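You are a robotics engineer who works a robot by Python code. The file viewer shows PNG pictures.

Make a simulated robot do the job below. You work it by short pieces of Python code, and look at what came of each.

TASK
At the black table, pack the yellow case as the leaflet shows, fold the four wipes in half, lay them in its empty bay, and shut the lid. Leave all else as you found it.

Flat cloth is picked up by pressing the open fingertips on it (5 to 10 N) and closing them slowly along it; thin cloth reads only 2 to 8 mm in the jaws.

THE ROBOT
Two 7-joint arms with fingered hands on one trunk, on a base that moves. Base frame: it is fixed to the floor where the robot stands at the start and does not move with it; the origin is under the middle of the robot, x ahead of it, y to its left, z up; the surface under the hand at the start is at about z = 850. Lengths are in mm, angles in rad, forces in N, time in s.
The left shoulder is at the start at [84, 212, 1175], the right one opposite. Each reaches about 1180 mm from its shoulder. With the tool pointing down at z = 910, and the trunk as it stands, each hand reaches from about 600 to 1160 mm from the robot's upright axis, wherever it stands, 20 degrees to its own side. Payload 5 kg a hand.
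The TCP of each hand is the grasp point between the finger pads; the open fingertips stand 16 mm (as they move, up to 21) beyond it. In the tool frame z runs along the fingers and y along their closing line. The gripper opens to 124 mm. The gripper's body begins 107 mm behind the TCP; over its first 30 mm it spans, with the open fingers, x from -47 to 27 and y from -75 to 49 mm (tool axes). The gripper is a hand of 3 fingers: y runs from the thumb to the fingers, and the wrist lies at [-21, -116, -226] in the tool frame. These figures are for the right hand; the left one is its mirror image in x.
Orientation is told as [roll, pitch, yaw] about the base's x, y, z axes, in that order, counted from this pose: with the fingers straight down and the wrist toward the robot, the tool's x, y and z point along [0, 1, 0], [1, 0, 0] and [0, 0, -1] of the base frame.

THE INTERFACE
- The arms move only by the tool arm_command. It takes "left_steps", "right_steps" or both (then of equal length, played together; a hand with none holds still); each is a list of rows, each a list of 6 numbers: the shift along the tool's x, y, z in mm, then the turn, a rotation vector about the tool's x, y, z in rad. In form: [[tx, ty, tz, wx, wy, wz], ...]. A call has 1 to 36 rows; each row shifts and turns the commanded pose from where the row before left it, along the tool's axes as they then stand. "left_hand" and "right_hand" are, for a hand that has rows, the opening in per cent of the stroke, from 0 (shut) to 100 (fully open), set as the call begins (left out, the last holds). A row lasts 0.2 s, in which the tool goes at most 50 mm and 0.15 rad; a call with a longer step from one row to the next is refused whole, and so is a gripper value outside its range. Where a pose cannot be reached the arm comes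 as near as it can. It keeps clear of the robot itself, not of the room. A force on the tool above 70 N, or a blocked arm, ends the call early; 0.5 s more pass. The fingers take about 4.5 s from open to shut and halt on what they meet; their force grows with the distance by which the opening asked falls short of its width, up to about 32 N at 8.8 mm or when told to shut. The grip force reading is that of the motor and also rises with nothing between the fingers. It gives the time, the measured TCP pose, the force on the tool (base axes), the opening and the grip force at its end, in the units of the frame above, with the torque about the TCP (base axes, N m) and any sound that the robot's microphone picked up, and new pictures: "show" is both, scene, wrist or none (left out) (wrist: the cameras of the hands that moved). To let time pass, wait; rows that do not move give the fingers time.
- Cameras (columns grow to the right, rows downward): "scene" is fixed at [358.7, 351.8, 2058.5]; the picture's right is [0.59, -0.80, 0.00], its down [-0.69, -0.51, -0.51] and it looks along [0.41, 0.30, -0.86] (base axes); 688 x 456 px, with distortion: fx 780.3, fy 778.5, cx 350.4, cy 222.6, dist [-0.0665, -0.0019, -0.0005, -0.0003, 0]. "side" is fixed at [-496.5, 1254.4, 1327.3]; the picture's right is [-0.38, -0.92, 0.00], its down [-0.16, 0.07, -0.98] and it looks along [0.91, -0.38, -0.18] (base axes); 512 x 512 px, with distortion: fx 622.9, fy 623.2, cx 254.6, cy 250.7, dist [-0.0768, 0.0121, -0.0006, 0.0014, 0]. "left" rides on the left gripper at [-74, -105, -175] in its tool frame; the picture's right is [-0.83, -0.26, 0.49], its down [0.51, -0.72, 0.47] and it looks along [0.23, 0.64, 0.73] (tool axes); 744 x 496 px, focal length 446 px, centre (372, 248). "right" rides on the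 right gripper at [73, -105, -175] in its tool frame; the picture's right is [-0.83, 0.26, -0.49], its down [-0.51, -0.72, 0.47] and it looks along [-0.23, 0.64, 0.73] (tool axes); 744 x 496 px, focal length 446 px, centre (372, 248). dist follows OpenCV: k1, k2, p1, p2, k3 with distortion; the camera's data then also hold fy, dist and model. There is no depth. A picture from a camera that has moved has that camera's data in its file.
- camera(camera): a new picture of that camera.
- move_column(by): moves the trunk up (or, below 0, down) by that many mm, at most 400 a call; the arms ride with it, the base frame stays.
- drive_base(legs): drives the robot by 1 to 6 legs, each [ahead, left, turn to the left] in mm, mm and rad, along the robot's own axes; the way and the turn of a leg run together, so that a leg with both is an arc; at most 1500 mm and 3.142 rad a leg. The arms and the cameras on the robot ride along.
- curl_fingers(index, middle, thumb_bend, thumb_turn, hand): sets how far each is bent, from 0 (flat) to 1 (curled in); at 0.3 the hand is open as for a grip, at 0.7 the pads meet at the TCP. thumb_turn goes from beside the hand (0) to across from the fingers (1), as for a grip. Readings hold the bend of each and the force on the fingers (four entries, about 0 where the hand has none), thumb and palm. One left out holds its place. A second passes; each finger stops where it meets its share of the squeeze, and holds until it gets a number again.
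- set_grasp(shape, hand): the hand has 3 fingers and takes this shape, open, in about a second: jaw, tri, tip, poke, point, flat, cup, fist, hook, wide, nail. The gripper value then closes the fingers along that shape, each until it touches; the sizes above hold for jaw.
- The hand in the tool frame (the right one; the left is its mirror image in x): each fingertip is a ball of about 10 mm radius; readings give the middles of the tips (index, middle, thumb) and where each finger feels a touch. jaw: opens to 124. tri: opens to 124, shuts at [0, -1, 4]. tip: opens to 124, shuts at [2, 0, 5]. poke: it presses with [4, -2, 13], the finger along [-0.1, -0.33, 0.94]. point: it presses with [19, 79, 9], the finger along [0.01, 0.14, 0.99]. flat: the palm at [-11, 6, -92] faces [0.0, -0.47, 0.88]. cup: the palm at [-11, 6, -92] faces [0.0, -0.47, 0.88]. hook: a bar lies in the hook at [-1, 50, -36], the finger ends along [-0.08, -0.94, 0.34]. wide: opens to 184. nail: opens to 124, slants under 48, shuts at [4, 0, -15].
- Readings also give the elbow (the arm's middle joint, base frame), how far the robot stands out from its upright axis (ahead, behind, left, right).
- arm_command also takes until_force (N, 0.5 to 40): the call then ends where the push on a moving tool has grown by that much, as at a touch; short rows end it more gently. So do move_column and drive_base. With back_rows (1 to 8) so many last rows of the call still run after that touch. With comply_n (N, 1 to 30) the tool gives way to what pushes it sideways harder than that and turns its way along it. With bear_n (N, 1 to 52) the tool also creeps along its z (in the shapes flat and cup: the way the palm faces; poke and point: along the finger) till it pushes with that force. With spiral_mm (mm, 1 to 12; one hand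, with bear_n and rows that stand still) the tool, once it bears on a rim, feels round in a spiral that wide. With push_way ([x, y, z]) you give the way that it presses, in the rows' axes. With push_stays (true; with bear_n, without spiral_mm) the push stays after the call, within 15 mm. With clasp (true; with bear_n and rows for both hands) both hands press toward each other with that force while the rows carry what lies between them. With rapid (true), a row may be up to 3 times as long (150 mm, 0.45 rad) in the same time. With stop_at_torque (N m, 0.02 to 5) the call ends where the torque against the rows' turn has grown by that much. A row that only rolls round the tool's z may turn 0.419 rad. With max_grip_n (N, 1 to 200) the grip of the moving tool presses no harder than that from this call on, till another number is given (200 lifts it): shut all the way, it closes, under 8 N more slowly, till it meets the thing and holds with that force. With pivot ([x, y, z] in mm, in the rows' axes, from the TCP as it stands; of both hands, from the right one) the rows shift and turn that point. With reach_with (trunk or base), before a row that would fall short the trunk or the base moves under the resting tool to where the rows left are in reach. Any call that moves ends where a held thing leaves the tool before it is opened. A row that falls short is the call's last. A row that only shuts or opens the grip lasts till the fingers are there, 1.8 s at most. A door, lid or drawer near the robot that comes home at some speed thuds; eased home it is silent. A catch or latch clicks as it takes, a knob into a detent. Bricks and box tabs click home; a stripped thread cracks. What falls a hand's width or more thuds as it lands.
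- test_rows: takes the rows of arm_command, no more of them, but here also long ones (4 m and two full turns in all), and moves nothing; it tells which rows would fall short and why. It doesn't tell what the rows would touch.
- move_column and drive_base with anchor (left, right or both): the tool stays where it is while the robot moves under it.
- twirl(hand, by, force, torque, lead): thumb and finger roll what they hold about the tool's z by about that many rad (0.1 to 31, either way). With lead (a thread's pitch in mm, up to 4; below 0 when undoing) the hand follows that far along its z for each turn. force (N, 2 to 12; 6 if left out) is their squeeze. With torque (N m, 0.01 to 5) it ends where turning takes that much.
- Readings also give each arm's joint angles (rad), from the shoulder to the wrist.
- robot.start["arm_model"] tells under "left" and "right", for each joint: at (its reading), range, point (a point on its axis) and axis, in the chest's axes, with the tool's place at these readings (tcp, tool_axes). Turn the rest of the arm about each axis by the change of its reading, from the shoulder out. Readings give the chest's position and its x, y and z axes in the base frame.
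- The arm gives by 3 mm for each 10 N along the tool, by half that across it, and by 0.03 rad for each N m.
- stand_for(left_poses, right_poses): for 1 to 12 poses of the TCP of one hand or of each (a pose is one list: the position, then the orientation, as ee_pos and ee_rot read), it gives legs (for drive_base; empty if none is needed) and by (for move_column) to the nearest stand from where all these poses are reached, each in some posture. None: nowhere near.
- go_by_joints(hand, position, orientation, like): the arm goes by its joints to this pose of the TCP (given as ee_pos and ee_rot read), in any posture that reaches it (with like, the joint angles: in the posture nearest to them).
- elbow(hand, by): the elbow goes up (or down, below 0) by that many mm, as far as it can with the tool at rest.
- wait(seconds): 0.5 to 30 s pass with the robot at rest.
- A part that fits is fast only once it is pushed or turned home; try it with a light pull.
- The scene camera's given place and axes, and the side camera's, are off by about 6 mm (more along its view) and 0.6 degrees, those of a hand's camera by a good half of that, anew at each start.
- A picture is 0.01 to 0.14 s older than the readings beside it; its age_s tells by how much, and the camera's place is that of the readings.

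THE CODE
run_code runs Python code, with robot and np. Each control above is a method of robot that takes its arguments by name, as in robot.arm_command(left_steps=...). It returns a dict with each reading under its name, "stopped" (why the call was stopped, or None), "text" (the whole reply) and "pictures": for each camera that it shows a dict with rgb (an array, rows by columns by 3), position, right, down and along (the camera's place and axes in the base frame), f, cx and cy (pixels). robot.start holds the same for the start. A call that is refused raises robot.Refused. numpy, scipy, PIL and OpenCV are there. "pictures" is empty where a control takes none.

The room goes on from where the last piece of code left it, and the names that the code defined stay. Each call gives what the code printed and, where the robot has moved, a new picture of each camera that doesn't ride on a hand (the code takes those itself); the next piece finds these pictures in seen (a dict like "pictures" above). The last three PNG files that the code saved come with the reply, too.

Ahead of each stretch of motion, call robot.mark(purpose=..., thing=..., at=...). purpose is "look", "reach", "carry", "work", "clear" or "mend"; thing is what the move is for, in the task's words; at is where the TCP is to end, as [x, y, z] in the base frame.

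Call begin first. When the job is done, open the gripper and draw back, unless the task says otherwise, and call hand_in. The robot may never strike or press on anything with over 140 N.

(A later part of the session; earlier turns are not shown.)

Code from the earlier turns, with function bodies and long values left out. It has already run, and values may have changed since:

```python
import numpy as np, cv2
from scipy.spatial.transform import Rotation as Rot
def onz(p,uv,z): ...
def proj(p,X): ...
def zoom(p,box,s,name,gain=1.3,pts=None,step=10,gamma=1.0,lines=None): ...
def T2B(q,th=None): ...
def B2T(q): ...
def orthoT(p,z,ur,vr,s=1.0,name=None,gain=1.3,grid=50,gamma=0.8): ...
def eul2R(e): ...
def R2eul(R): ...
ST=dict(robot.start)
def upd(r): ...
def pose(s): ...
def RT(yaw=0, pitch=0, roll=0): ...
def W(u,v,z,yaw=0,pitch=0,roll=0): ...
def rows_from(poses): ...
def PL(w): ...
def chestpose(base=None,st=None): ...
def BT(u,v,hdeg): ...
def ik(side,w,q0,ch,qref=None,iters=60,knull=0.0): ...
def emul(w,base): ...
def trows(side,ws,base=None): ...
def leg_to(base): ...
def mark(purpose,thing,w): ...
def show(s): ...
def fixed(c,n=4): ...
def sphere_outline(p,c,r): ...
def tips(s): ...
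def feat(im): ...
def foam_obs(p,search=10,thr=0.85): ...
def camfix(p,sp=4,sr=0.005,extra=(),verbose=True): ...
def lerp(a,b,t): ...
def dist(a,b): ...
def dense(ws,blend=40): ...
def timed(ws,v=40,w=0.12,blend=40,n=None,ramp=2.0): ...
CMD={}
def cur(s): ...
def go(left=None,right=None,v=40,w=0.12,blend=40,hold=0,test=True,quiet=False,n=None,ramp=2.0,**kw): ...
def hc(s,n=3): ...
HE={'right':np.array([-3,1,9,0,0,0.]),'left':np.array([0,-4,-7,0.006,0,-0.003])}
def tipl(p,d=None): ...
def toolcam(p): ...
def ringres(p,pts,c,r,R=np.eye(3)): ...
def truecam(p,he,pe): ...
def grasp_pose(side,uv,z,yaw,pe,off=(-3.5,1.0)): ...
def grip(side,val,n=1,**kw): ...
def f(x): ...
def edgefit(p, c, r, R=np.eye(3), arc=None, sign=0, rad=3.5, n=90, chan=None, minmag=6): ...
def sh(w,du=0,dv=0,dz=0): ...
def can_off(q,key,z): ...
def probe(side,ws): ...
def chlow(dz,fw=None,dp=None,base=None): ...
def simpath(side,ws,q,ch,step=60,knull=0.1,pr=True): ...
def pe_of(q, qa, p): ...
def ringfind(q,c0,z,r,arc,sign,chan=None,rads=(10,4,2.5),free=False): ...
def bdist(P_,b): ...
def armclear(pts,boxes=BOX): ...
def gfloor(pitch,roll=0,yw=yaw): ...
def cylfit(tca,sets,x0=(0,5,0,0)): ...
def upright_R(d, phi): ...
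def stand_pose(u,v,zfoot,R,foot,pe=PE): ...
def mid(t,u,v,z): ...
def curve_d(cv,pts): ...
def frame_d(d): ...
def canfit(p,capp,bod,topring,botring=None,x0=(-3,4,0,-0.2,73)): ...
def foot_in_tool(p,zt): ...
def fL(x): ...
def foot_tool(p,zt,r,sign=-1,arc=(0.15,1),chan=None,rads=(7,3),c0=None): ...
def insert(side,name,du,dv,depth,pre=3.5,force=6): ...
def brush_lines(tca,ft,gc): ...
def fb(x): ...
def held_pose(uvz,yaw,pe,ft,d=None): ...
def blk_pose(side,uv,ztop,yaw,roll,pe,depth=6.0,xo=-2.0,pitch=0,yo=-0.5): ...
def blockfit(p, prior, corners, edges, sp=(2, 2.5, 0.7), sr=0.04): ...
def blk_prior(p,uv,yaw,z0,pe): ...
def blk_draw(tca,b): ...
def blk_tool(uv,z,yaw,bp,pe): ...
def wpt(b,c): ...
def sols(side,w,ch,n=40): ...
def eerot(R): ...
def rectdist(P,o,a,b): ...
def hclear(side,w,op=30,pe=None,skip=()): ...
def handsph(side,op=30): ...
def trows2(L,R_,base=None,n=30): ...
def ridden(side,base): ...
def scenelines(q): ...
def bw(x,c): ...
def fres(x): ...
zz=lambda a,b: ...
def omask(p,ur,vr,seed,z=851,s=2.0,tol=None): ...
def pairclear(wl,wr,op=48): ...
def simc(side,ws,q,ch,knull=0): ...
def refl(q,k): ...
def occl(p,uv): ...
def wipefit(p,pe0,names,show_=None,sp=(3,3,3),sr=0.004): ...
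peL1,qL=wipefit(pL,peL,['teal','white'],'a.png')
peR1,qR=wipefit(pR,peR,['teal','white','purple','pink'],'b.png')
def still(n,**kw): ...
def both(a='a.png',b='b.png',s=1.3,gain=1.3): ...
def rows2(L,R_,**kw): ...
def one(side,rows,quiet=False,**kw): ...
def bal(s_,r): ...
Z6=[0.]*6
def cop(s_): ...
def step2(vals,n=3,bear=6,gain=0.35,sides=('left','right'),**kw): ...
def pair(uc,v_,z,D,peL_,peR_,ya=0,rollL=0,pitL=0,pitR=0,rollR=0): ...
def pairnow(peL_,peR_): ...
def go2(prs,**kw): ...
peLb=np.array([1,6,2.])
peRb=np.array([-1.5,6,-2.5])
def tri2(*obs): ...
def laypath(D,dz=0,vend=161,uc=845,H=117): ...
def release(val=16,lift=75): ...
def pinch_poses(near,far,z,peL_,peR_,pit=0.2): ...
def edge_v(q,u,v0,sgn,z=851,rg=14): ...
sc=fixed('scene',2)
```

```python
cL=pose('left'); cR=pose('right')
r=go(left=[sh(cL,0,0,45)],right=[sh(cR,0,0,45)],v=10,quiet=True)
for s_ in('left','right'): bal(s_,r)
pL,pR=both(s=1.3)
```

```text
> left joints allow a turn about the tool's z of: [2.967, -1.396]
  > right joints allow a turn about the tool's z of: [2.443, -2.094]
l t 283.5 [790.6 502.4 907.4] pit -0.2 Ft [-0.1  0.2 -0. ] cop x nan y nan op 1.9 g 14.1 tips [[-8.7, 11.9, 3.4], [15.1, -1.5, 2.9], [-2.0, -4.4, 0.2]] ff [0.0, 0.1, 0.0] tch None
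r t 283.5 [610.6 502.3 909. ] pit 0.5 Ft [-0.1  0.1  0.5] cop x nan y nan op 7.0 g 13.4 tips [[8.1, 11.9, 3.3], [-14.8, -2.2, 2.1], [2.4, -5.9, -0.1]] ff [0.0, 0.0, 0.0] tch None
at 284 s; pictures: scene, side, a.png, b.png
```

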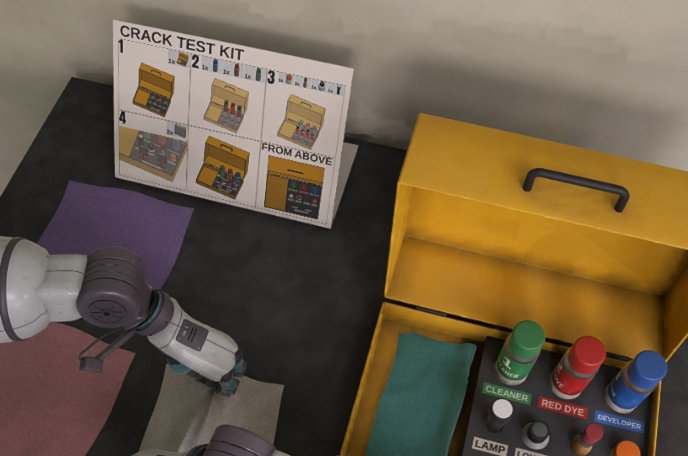

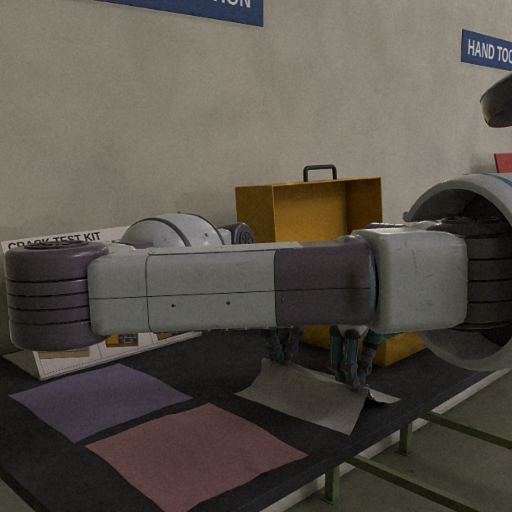

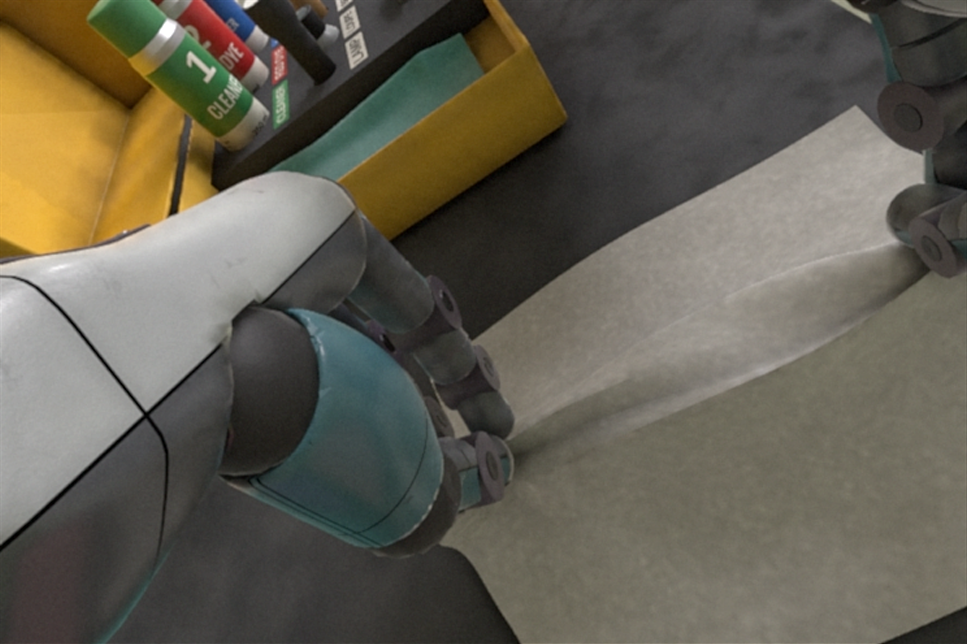

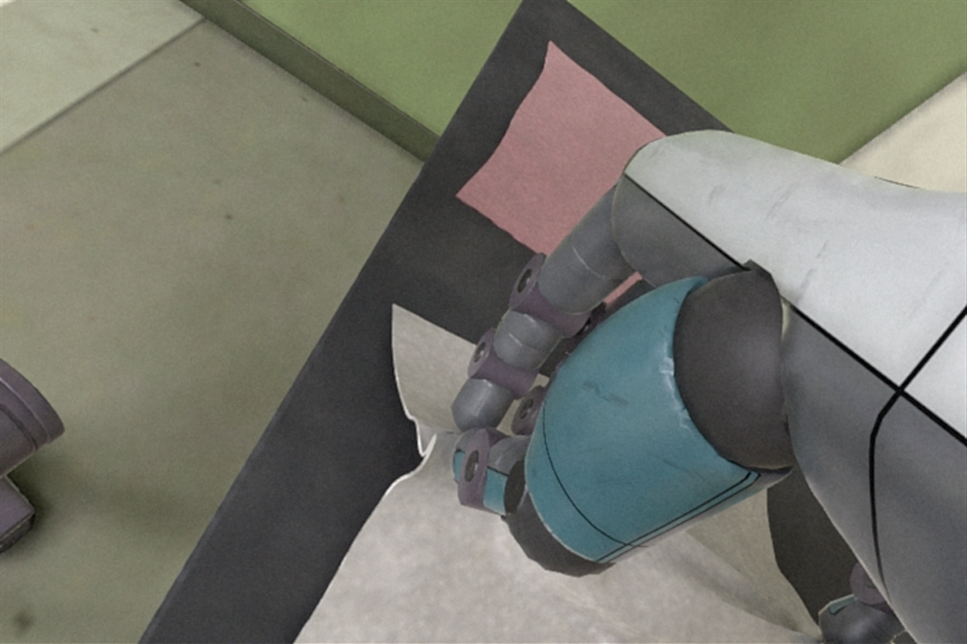

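```python
def tobay(name,peL_,peR_,uc=840):
    c,D,ya=pairnow(peL_,peR_); print(c,D,ya)
    prs=[pair(c[0],c[1],1000,D,peL_,peR_,ya),pair((c[0]+uc)/2,(c[1]+345)/2,1035,D-0.5,peL_,peR_,ya/2,3),pair(uc,345,1040,D-2,peLb,peRb,0,8)]
    mark('work',name,prs[-1][0])
    r=go2(prs,v=28,blend=50); return D-2.5
D=tobay('white wipe',peL1,peR1)
pL,pR=both(s=1.3)
sd=fixed('side'); _=zoom(sd,(220,220,400,400),5,'c.png',gain=1.8,gamma=0.8)
```

```text
[699.33 508.29 908.69] 182.96008156504263 -0.19477361913367552
STOPPED: stopped in row 8 (right hand): the held thing left the tool; the commanded pose is now the measured one
  > left joints allow a turn about the tool's z of: [2.967, -1.222]
  > right joints allow a turn about the tool's z of: [3.142, -2.094]
  > stopped in row 8 (right hand): the held thing left the tool; the commanded pose is now the measured one
left T [ 843.7  441.  1021.5] yaw/pitch/roll [-90.3  -0.1   2.2] F [ 0.1 -0.1 -0.2] open 1.9 grip 13.7 q [ 2.17  1.09 -1.46  2.06  1.82 -1.07 -0.33] elb [ 702.  967. 1191.]
right T [ 663.9  441.3 1025.8] yaw/pitch/roll [89.9 -0.   0. ] F [-0.   0.4 -0.4] open 0.0 grip 0.0 q [ 1.91  0.5  -1.16  2.18  1.74 -1.3  -0.23] elb [ 551.  -69. 1097.]
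at 291 s; pictures: scene, side, a.png, b.png, c.png
```

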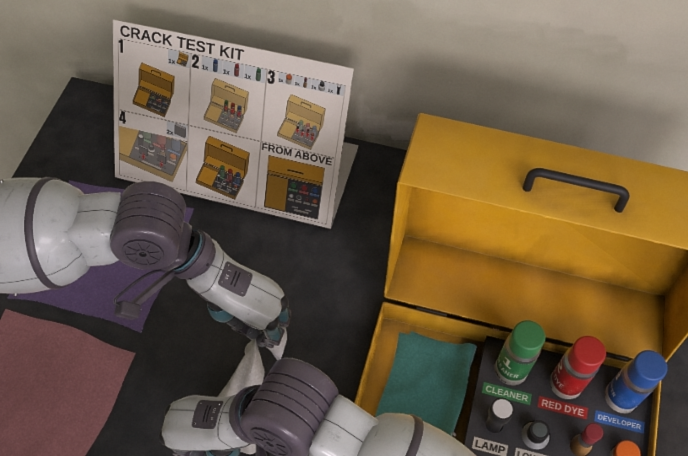

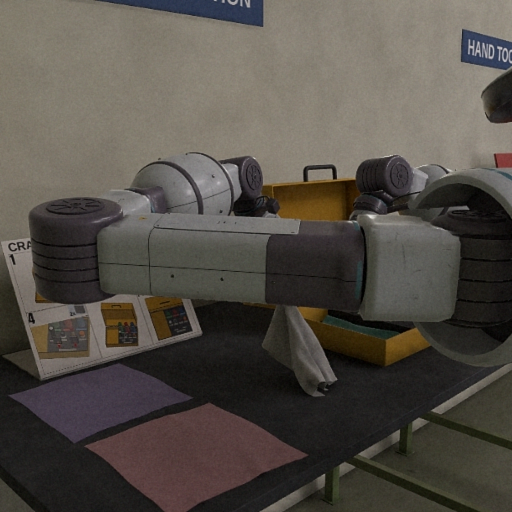

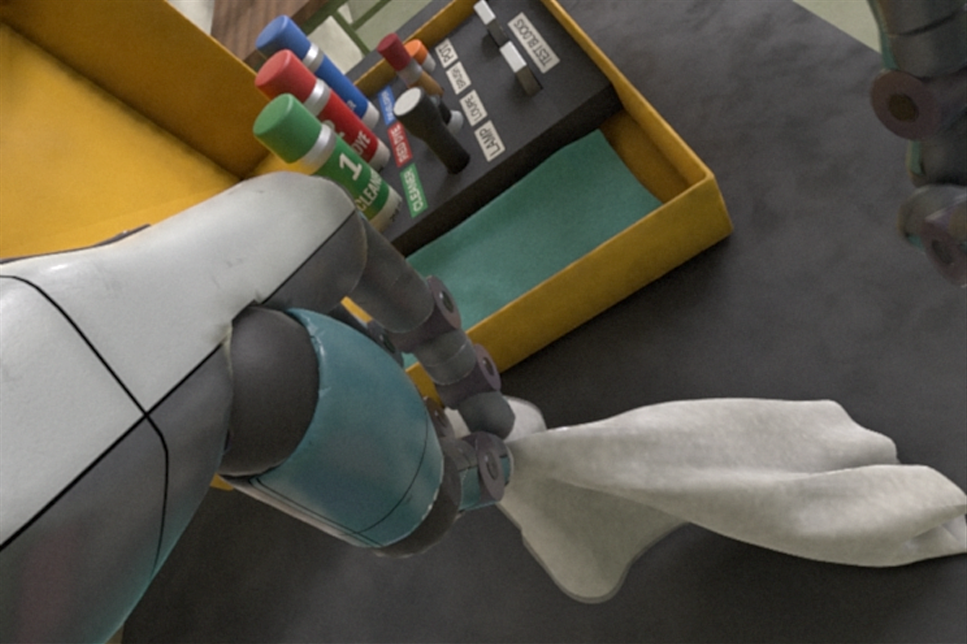

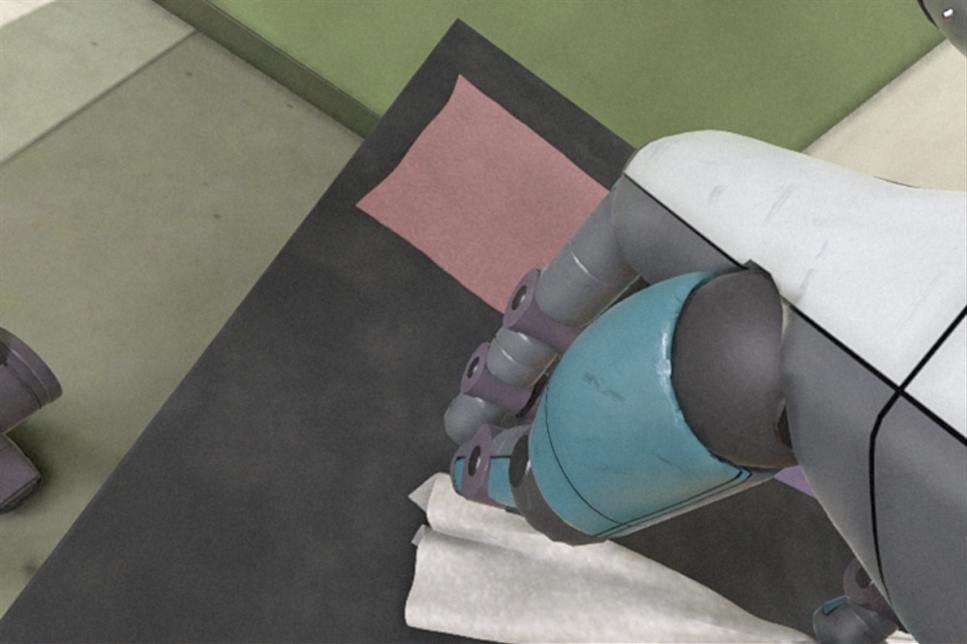

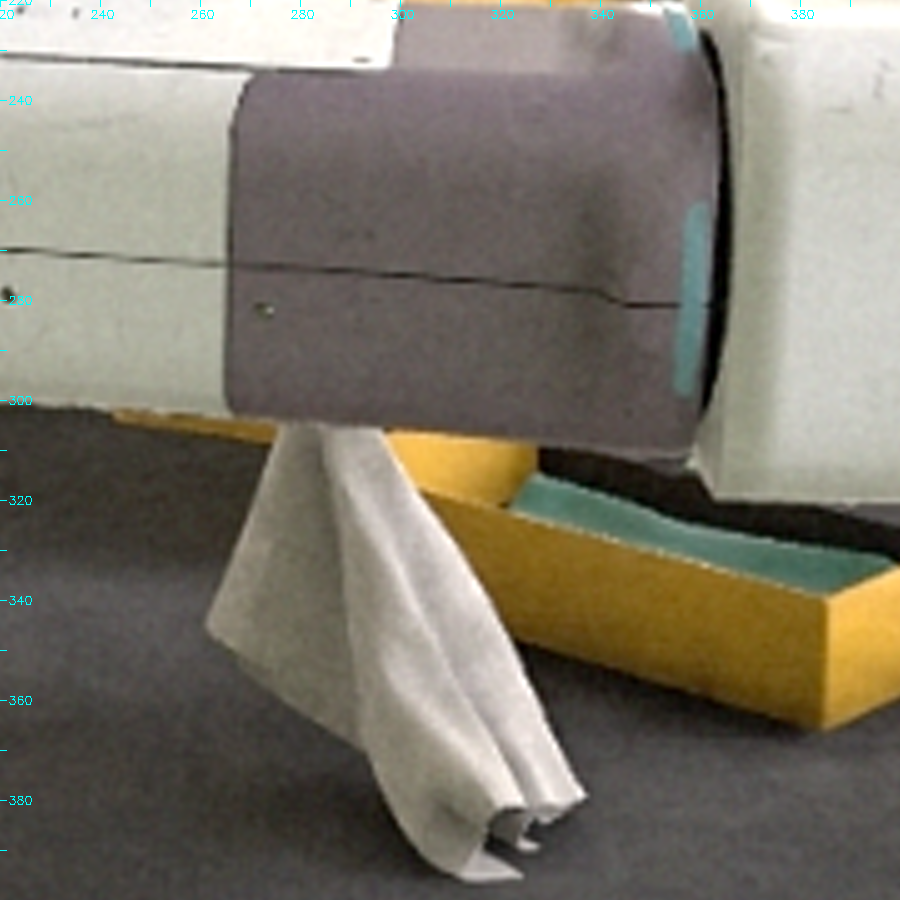

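```python
r=upd(robot.wait(seconds=0.5))
for s_ in('left','right'): bal(s_,r)
pL=hc('left',4); pR=hc('right',4); sd=fixed('side',8); sc=fixed('scene',4)
qL=truecam(pL,HE['left'],np.r_[T2B(peL1),0,0,0]); qR=truecam(pR,HE['right'],np.r_[T2B(peR1),0,0,0])
_=zoom(pR,(290,340,560,496),4.5,'a.png',gain=1.0,gamma=1.3)
_=zoom(pL,(340,280,744,480),3,'b.png',gain=1.3,gamma=1.1)
_=zoom(sd,(255,300,345,402),10,'c.png',gain=2.0,gamma=1.0)
```

```text
l t 293.6 [ 843.8  440.2 1021.3] pit -0.1 Ft [-0.   0.1  0.1] cop x nan y nan op 1.9 g 13.9 tips [[-8.7, 11.9, 3.4], [15.1, -1.5, 2.9], [-2.0, -4.4, 0.2]] ff [0.0, 0.0, 0.0] tch None
r t 293.6 [ 664.1  440.7 1025.6] pit -0.0 Ft [-0.   0.3  0.3] cop x nan y nan op 0.0 g 3.2 tips [[9.6, 8.0, 4.8], [-14.4, 6.2, 4.0], [-0.5, -7.0, 3.3]] ff [0.0, 0.1, 0.1] tch None
at 304 s; pictures: scene, side, a.png, b.png, c.png
```

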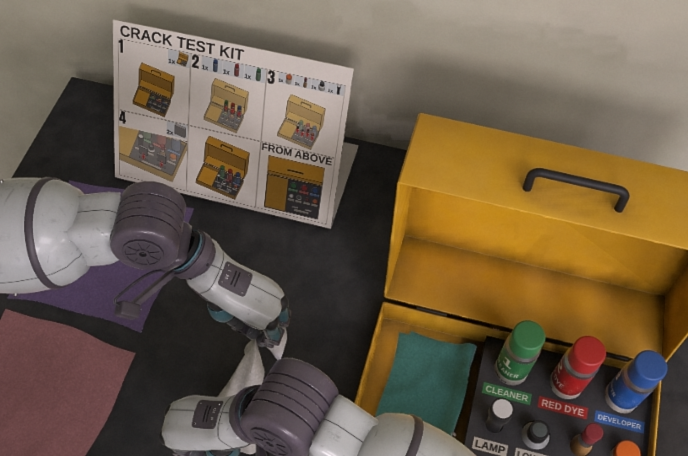

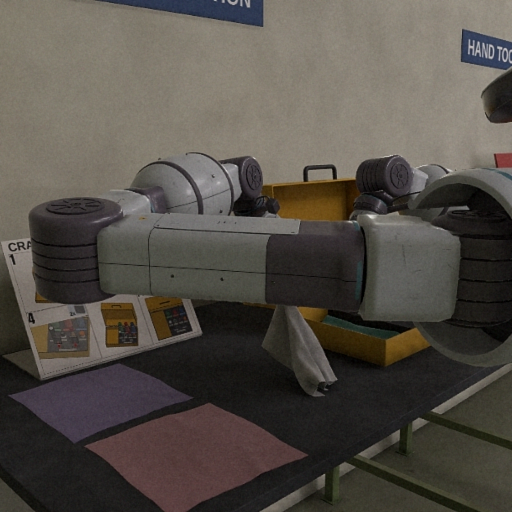

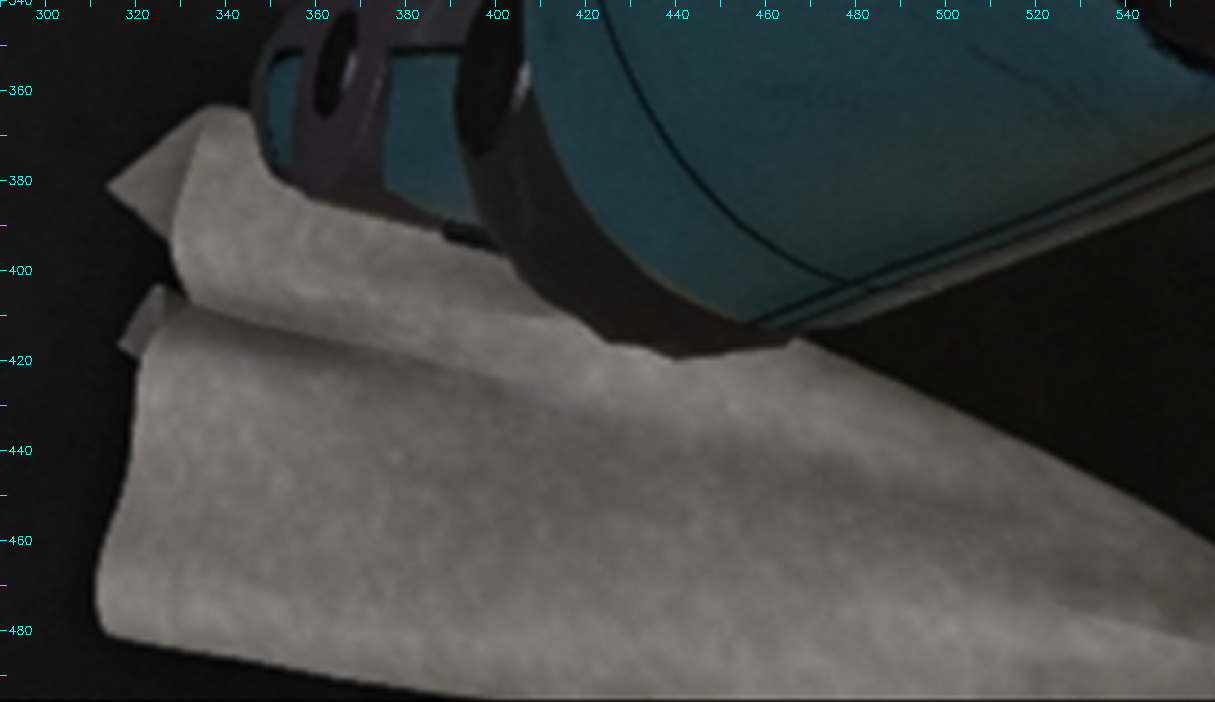

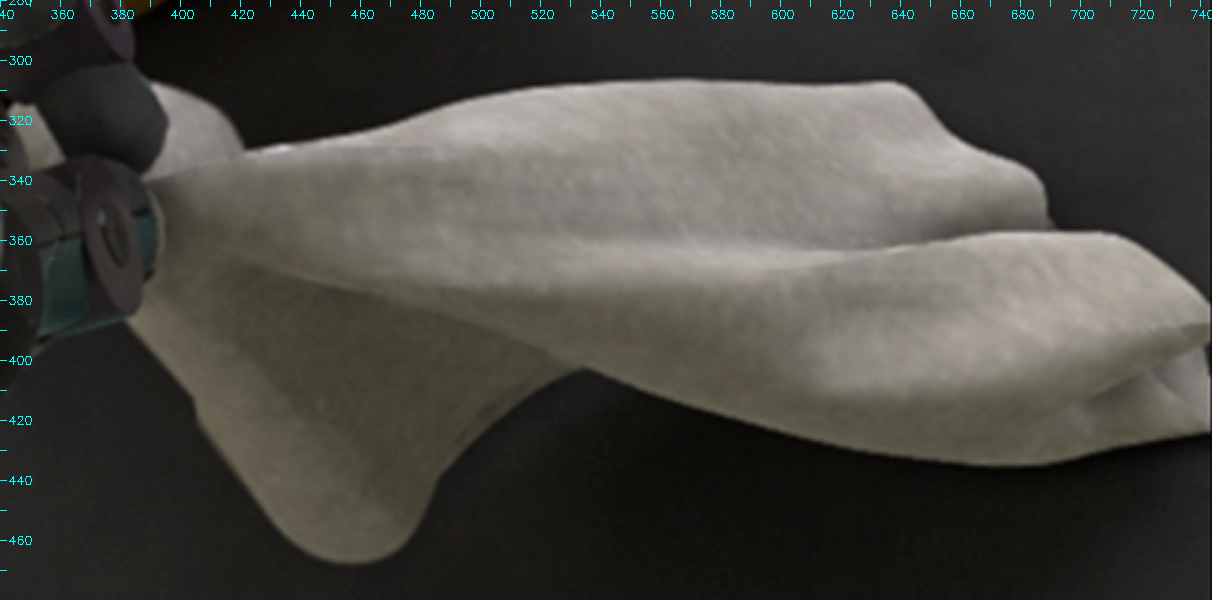

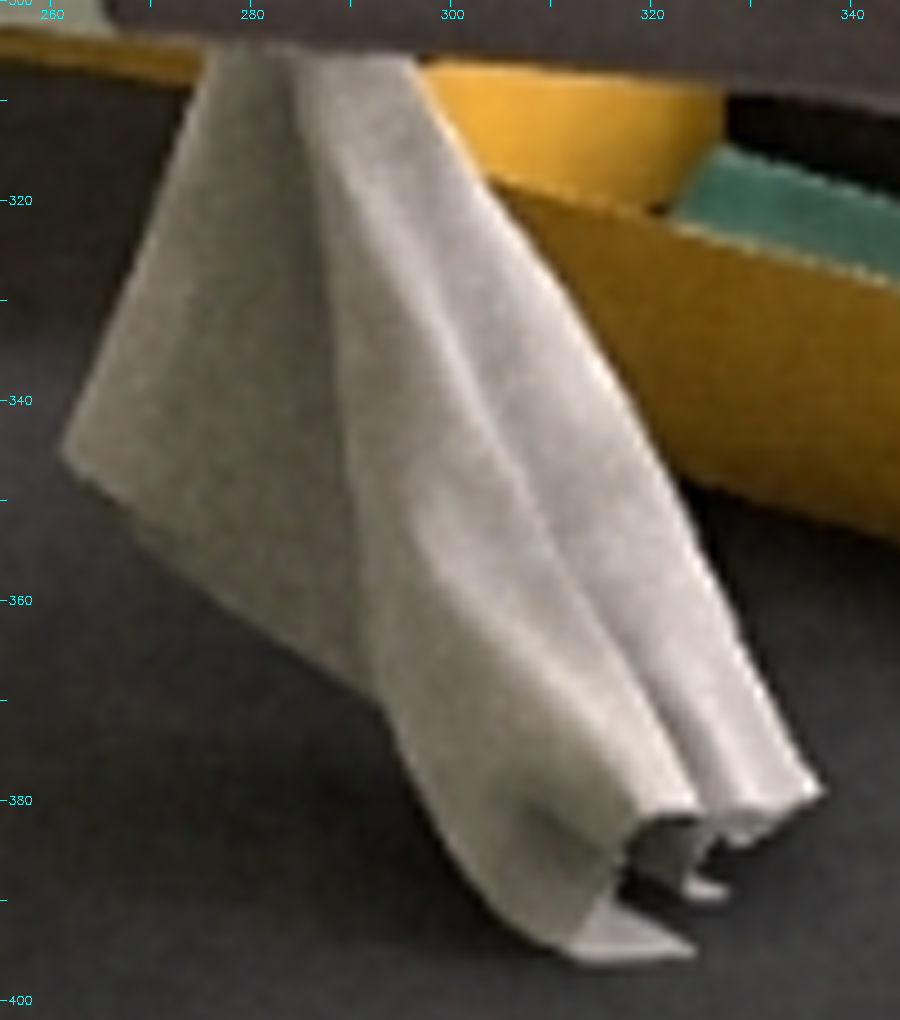

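```python
print('left corner',tri2((sd,(324.5,395.4)),(qR,(313.8,381.3))), B2T(onz(qR,(313.8,381.3),852)).round(1))
for a in [(316.5,416.5),(325,403.5)]:
    print('piece',tri2((sd,(327.8,389.5)),(qR,a)),B2T(onz(qR,a,852)).round(1))
print('right shoulder',tri2((sd,(337.3,379.3)),(qR,(312.5,478))),tri2((qL,(638,308)),(qR,(312.5,478))))
print('left crest',tri2((sd,(324.6,381.3)),(qR,(329,400))))
print('far left flap',tri2((sd,(261.2,345.3)),(qL,(455,467))))
_=orthoT(qR,852,(640,800),(400,580),5,'a.png',grid=20,gain=1.1,gamma=1.1)
_=orthoT(qL,852,(640,960),(360,600),3,'b.png',grid=20,gain=1.2,gamma=1.0)
```

```text
left corner (array([690.3, 490.1, 849.1]), [0.3, 0.3]) [689.7 489.  852. ]
piece (array([702.4, 465.2, 849.8]), [0.2, 0.2]) [701.9 464.6 852. ]
piece (array([700.2, 473.4, 854.9]), [4.0, 4.0]) [705.  476.8 852. ]
right shoulder (array([713.2, 422.5, 855.1]), [0.4, 0.4]) (array([712.6, 425.3, 851.7]), [2.9, 2.9])
left crest (array([702.1, 474.6, 868.9]), [0.7, 0.7])
far left flap (array([864.4, 482.6, 903.5]), [0.2, 0.2])
at 304 s; pictures: a.png, b.png
```

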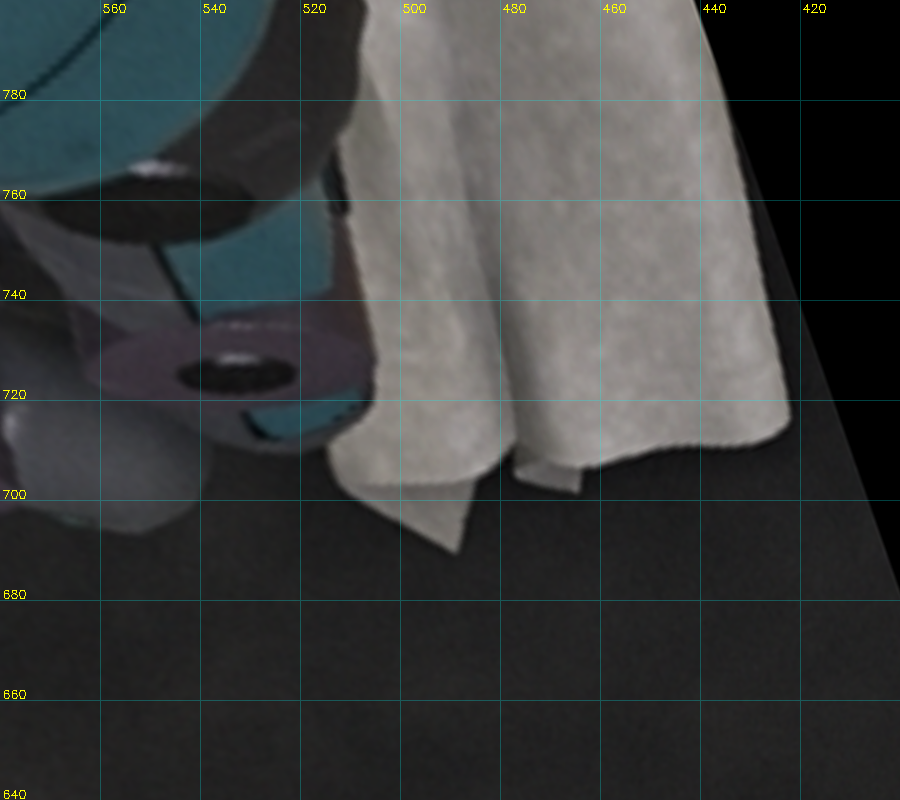

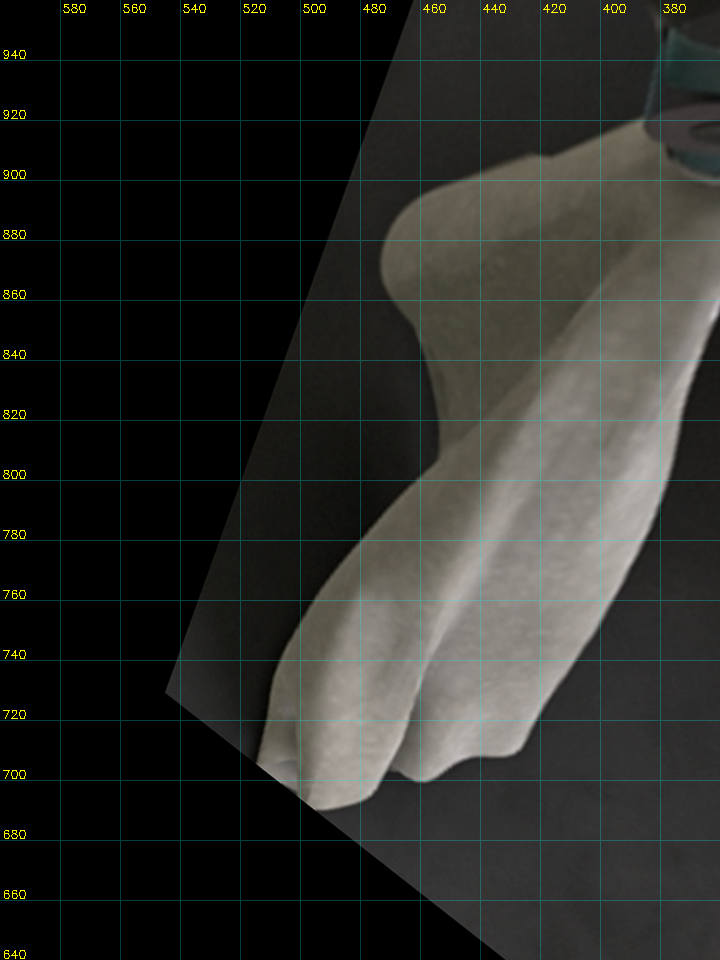

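```python
mark('mend','white wipe',W(680,470,890))
r=upd(robot.set_grasp(shape='tip',hand='right')); CMD.clear(); bal('right',r); print(ST['right_bend'])
wr=W(676,467,905,50,-10,0)
r=go(right=[wr],v=22,right_hand=22,quiet=True); bal('right',r); print(ST['right_bend'])
pR=hc('right',3); qR=truecam(pR,HE['right'],np.r_[T2B(peR1),0,0,0])
_=zoom(pR,(0,0,744,496),1.5,'a.png',gain=1.3,gamma=0.85,step=0,lines=tipl(pR),pts=proj(qR,T2B([690,489,852])))
print([B2T(t_).round(1) for t_ in tips('right')])
```

```text
r t 305.9 [ 664.1  440.7 1025.7] pit -0.0 Ft [0.1 0.2 0.2] cop x nan y nan op 119.5 g 0.0 tips [[0.9, 71.3, 2.6], [-12.9, -5.0, -55.1], [-0.2, -69.2, 2.2]] ff [0.0, 0.1, 0.0] tch None
[0.3, 0.92, 0.33, 0.97]
  > right joints allow a turn about the tool's z of: [2.618, -1.047]
r t 308.0 [675.8 467.3 904.9] pit -10.1 Ft [0.4 0.4 0.1] cop x nan y nan op 26.3 g 0.2 tips [[1.9, 21.0, 5.4], [-12.4, -3.8, -56.8], [-0.2, -24.3, 3.5]] ff [0.1, 0.0, 0.0] tch None
[0.62, 0.93, 0.6, 1.0]
[array([687. , 483.7, 895.9]), array([689.5, 464. , 961.4]), array([660.2, 448.4, 905.7])]
at 308 s; pictures: scene, side, a.png
```

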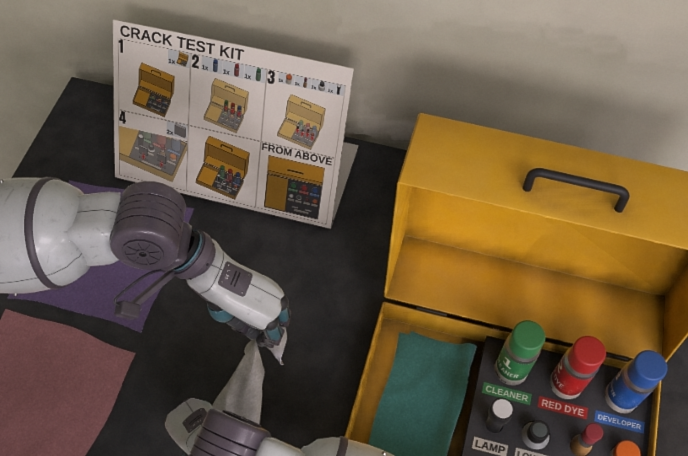

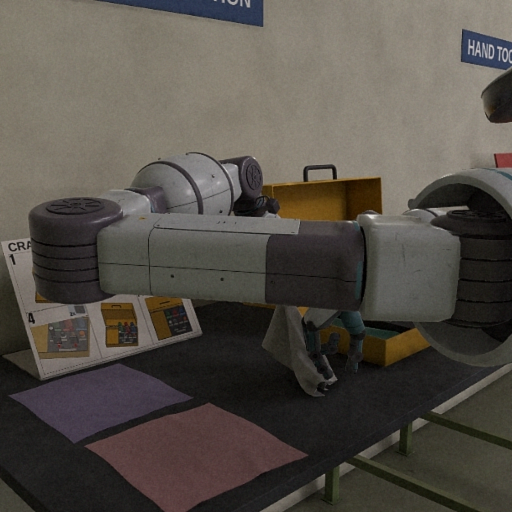

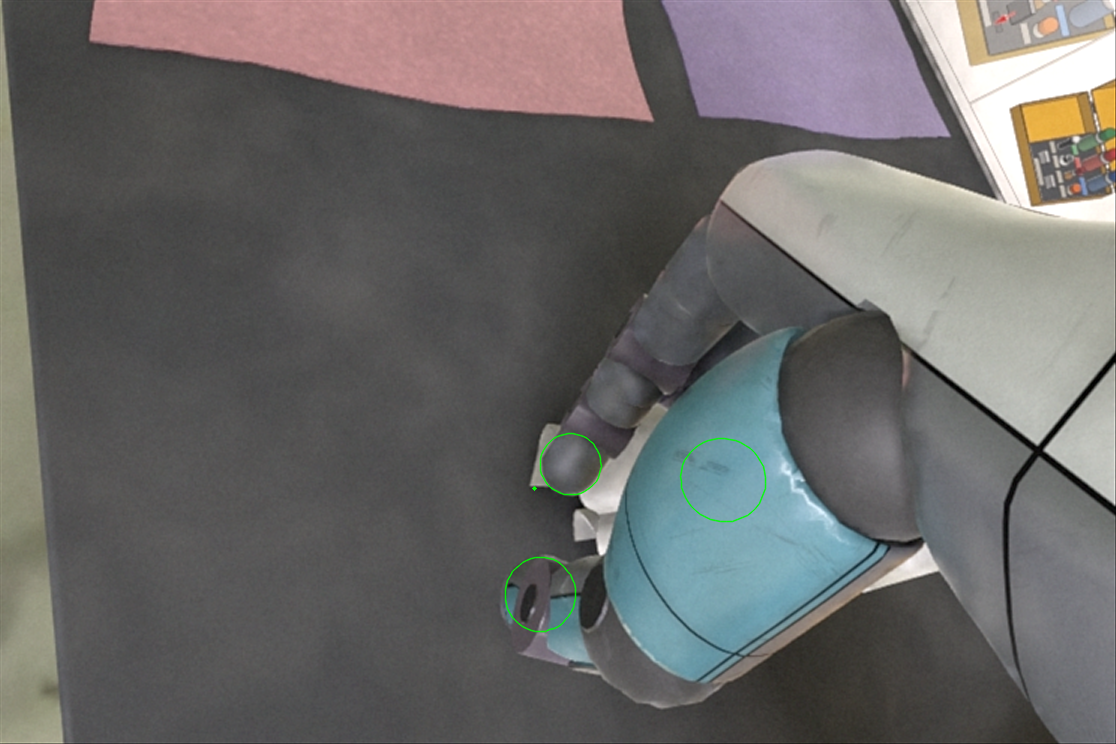

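```python
c0=cur('right'); ti=B2T(tips('right')[0])+peR1
w1=sh(c0,*(np.array([686,486,866.5])-ti)); w2=sh(c0,*(np.array([698,488.5,865])-ti))
mark('mend','white wipe',w2)
r=go(right=[w1,w2],v=10,blend=3,quiet=True)
r=one('right',[Z6]*4,bear_n=4)
print(B2T(tips('right')[0])+peR1)
wlm=W(*(np.array([865,535,965])-peL1),-90,0,0)
print(pairclear(wlm,pose('right'),20),pairclear(wlm,W(682,628,870,80,-10),20))
r=go(left=[wlm],v=20,quiet=True); bal('right',r)
pL,pR=both(s=1.3)
```

```text
> right joints allow a turn about the tool's z of: [2.269, -0.873]
r t 310.8 [689.3 465.3 872.1] pit -9.9 Ft [-0.7 -0.1 -4.5] cop x 2 y 25 op 27.4 g 0.0 tips [[2.0, 23.0, 4.3], [-12.9, -3.8, -57.5], [0.4, -25.3, 4.2]] ff [2.3, 0.1, 0.1] tch [[6.5, 24.9, 17.2], None, None]
[699.11 489.66 862.24]
95 64
  > right_touch: [[5.4, 25.3, 16.8], -, -]
  > left joints allow a turn about the tool's z of: [2.793, -2.967]
r t 313.0 [689.1 465.3 872. ] pit -9.8 Ft [ 0.1  0.2 -3.9] cop x 2 y 29 op 28.1 g 0.2 tips [[2.0, 23.0, 4.3], [-12.9, -3.8, -57.5], [0.4, -25.3, 4.2]] ff [2.0, 0.0, 0.1] tch [[5.4, 25.3, 16.8], None, None]
at 313 s; pictures: scene, side, a.png, b.png
```

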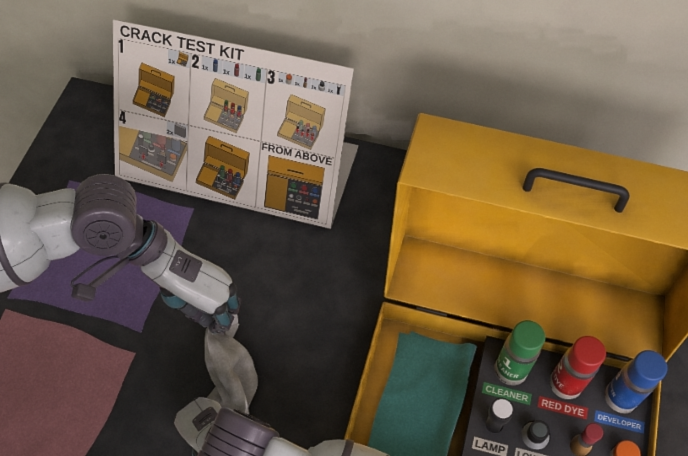

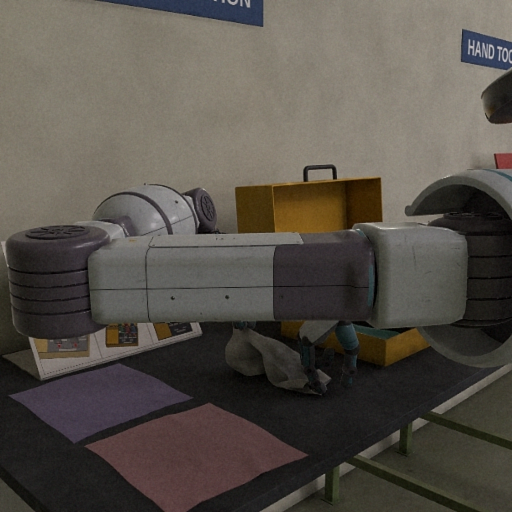

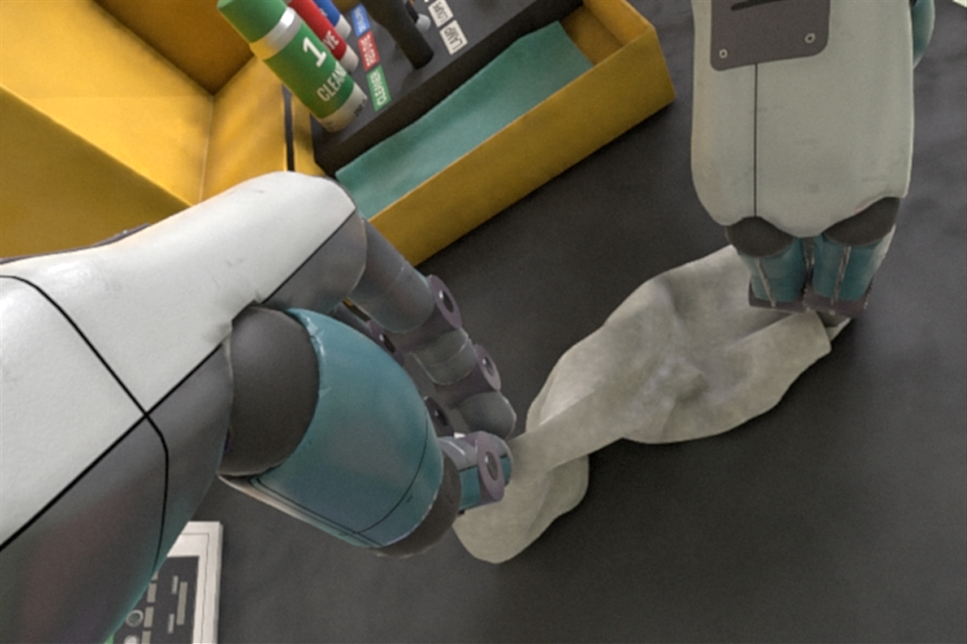

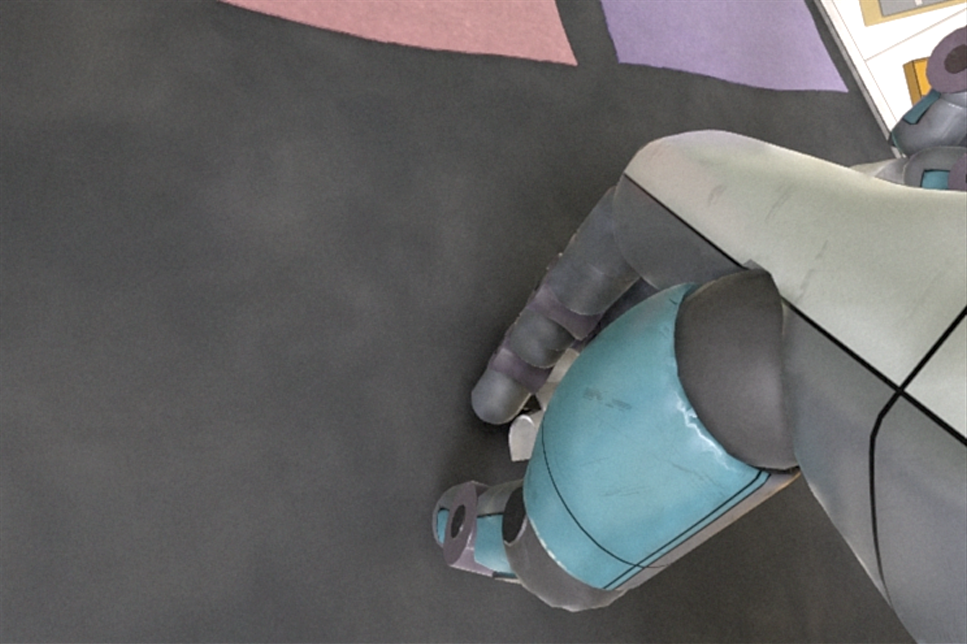

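```python
def dragrows(side,pts,v=10,yaw=0):
    c0=pose(side); ws=[c0]
    for i,(du,dv) in enumerate(pts):
        ws.append((c0[0]+T2B([du,dv,0]),Rot.from_euler('z',yaw*(i+1)/len(pts),degrees=True).as_matrix()@c0[1]))
    return rows_from(timed(ws,v,0.1,15,None,1.5))
mark('mend','white wipe',sh(pose('right'),-12,70,0))
r=one('right',dragrows('right',[(-9,18),(-12,70)]),bear_n=4)
pL,pR=both(s=1.3)
```

```text
r t 315.7 [676.8 532.6 871.6] pit -9.8 Ft [-3.2 -5.8 -7.4] cop x 2 y 29 op 27.8 g 0.0 tips [[2.4, 21.7, 4.5], [-12.9, -3.8, -57.5], [0.4, -25.3, 4.2]] ff [5.1, 0.0, 0.1] tch [[6.0, 24.9, 16.1], None, None]
at 316 s; pictures: scene, side, a.png, b.png
```

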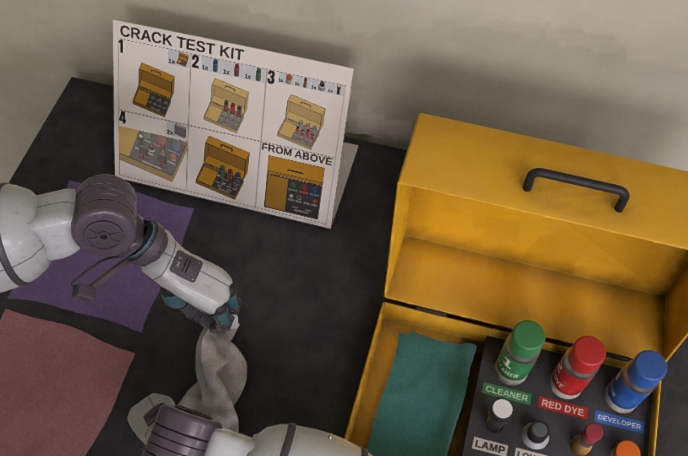

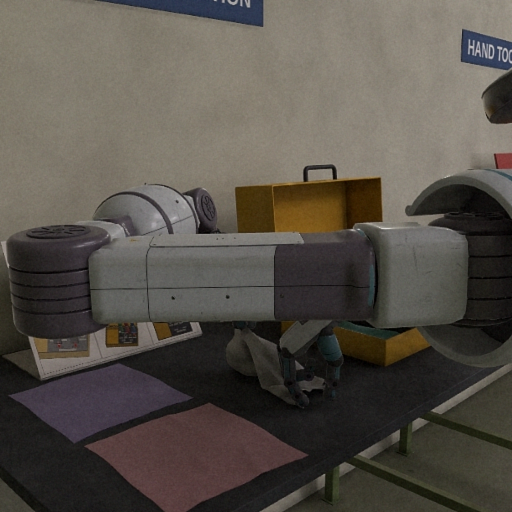

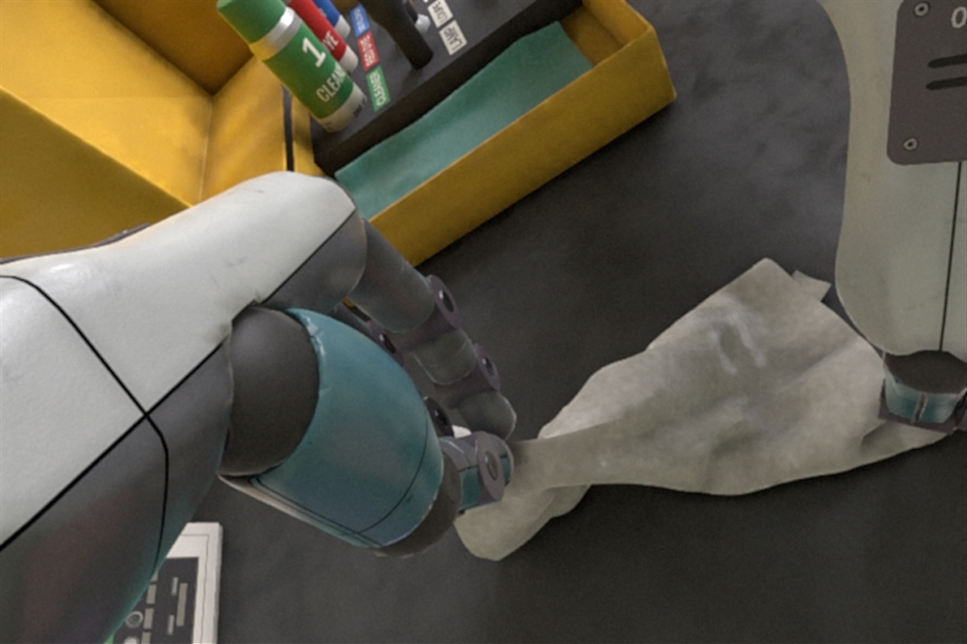

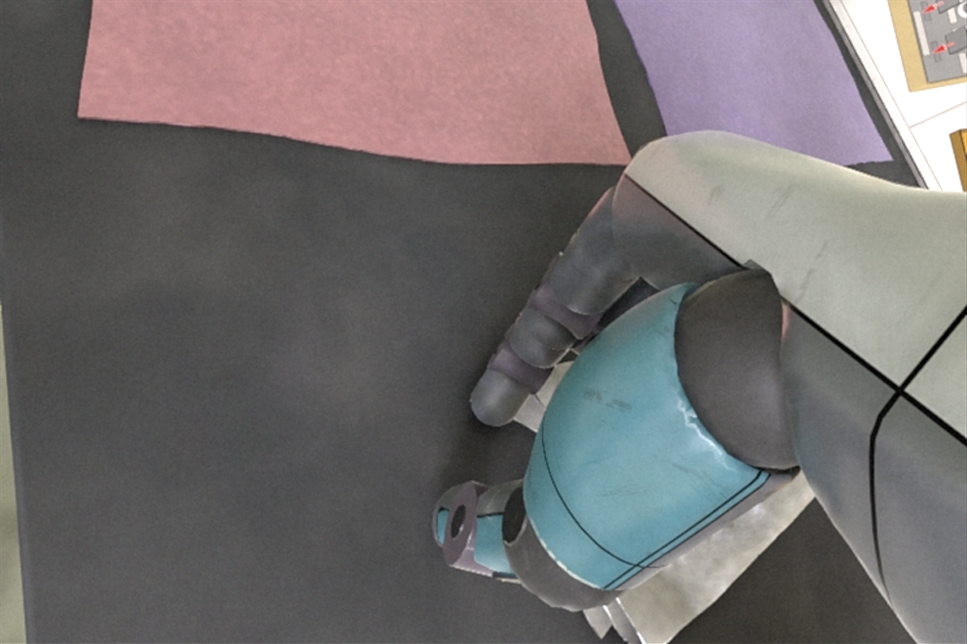

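```python
mark('mend','white wipe',sh(pose('right'),0,88,0))
r=one('right',dragrows('right',[(-2,88)],v=12),bear_n=4)
print(B2T(tips('right')[0])+peR1)
pL,pR=both(s=1.3)
qL=truecam(pL,HE['left'],np.r_[T2B(peL1),0,0,0]); qR=truecam(pR,HE['right'],np.r_[T2B(peR1),0,0,0])
sd=fixed('side'); _=zoom(sd,(200,310,350,430),6,'c.png',gain=1.8,gamma=0.9)
```

```text
r t 318.0 [675.4 621.  872.3] pit -9.7 Ft [-3.7 -5.2 -7.7] cop x -8 y 33 op 25.5 g 0.0 tips [[1.9, 23.3, 5.8], [-12.9, -3.8, -57.5], [0.4, -25.3, 4.2]] ff [5.2, 0.0, 0.0] tch [[5.7, 25.9, 17.5], None, None]
[685.39 645.34 861.  ]
at 318 s; pictures: scene, side, a.png, b.png, c.png
```

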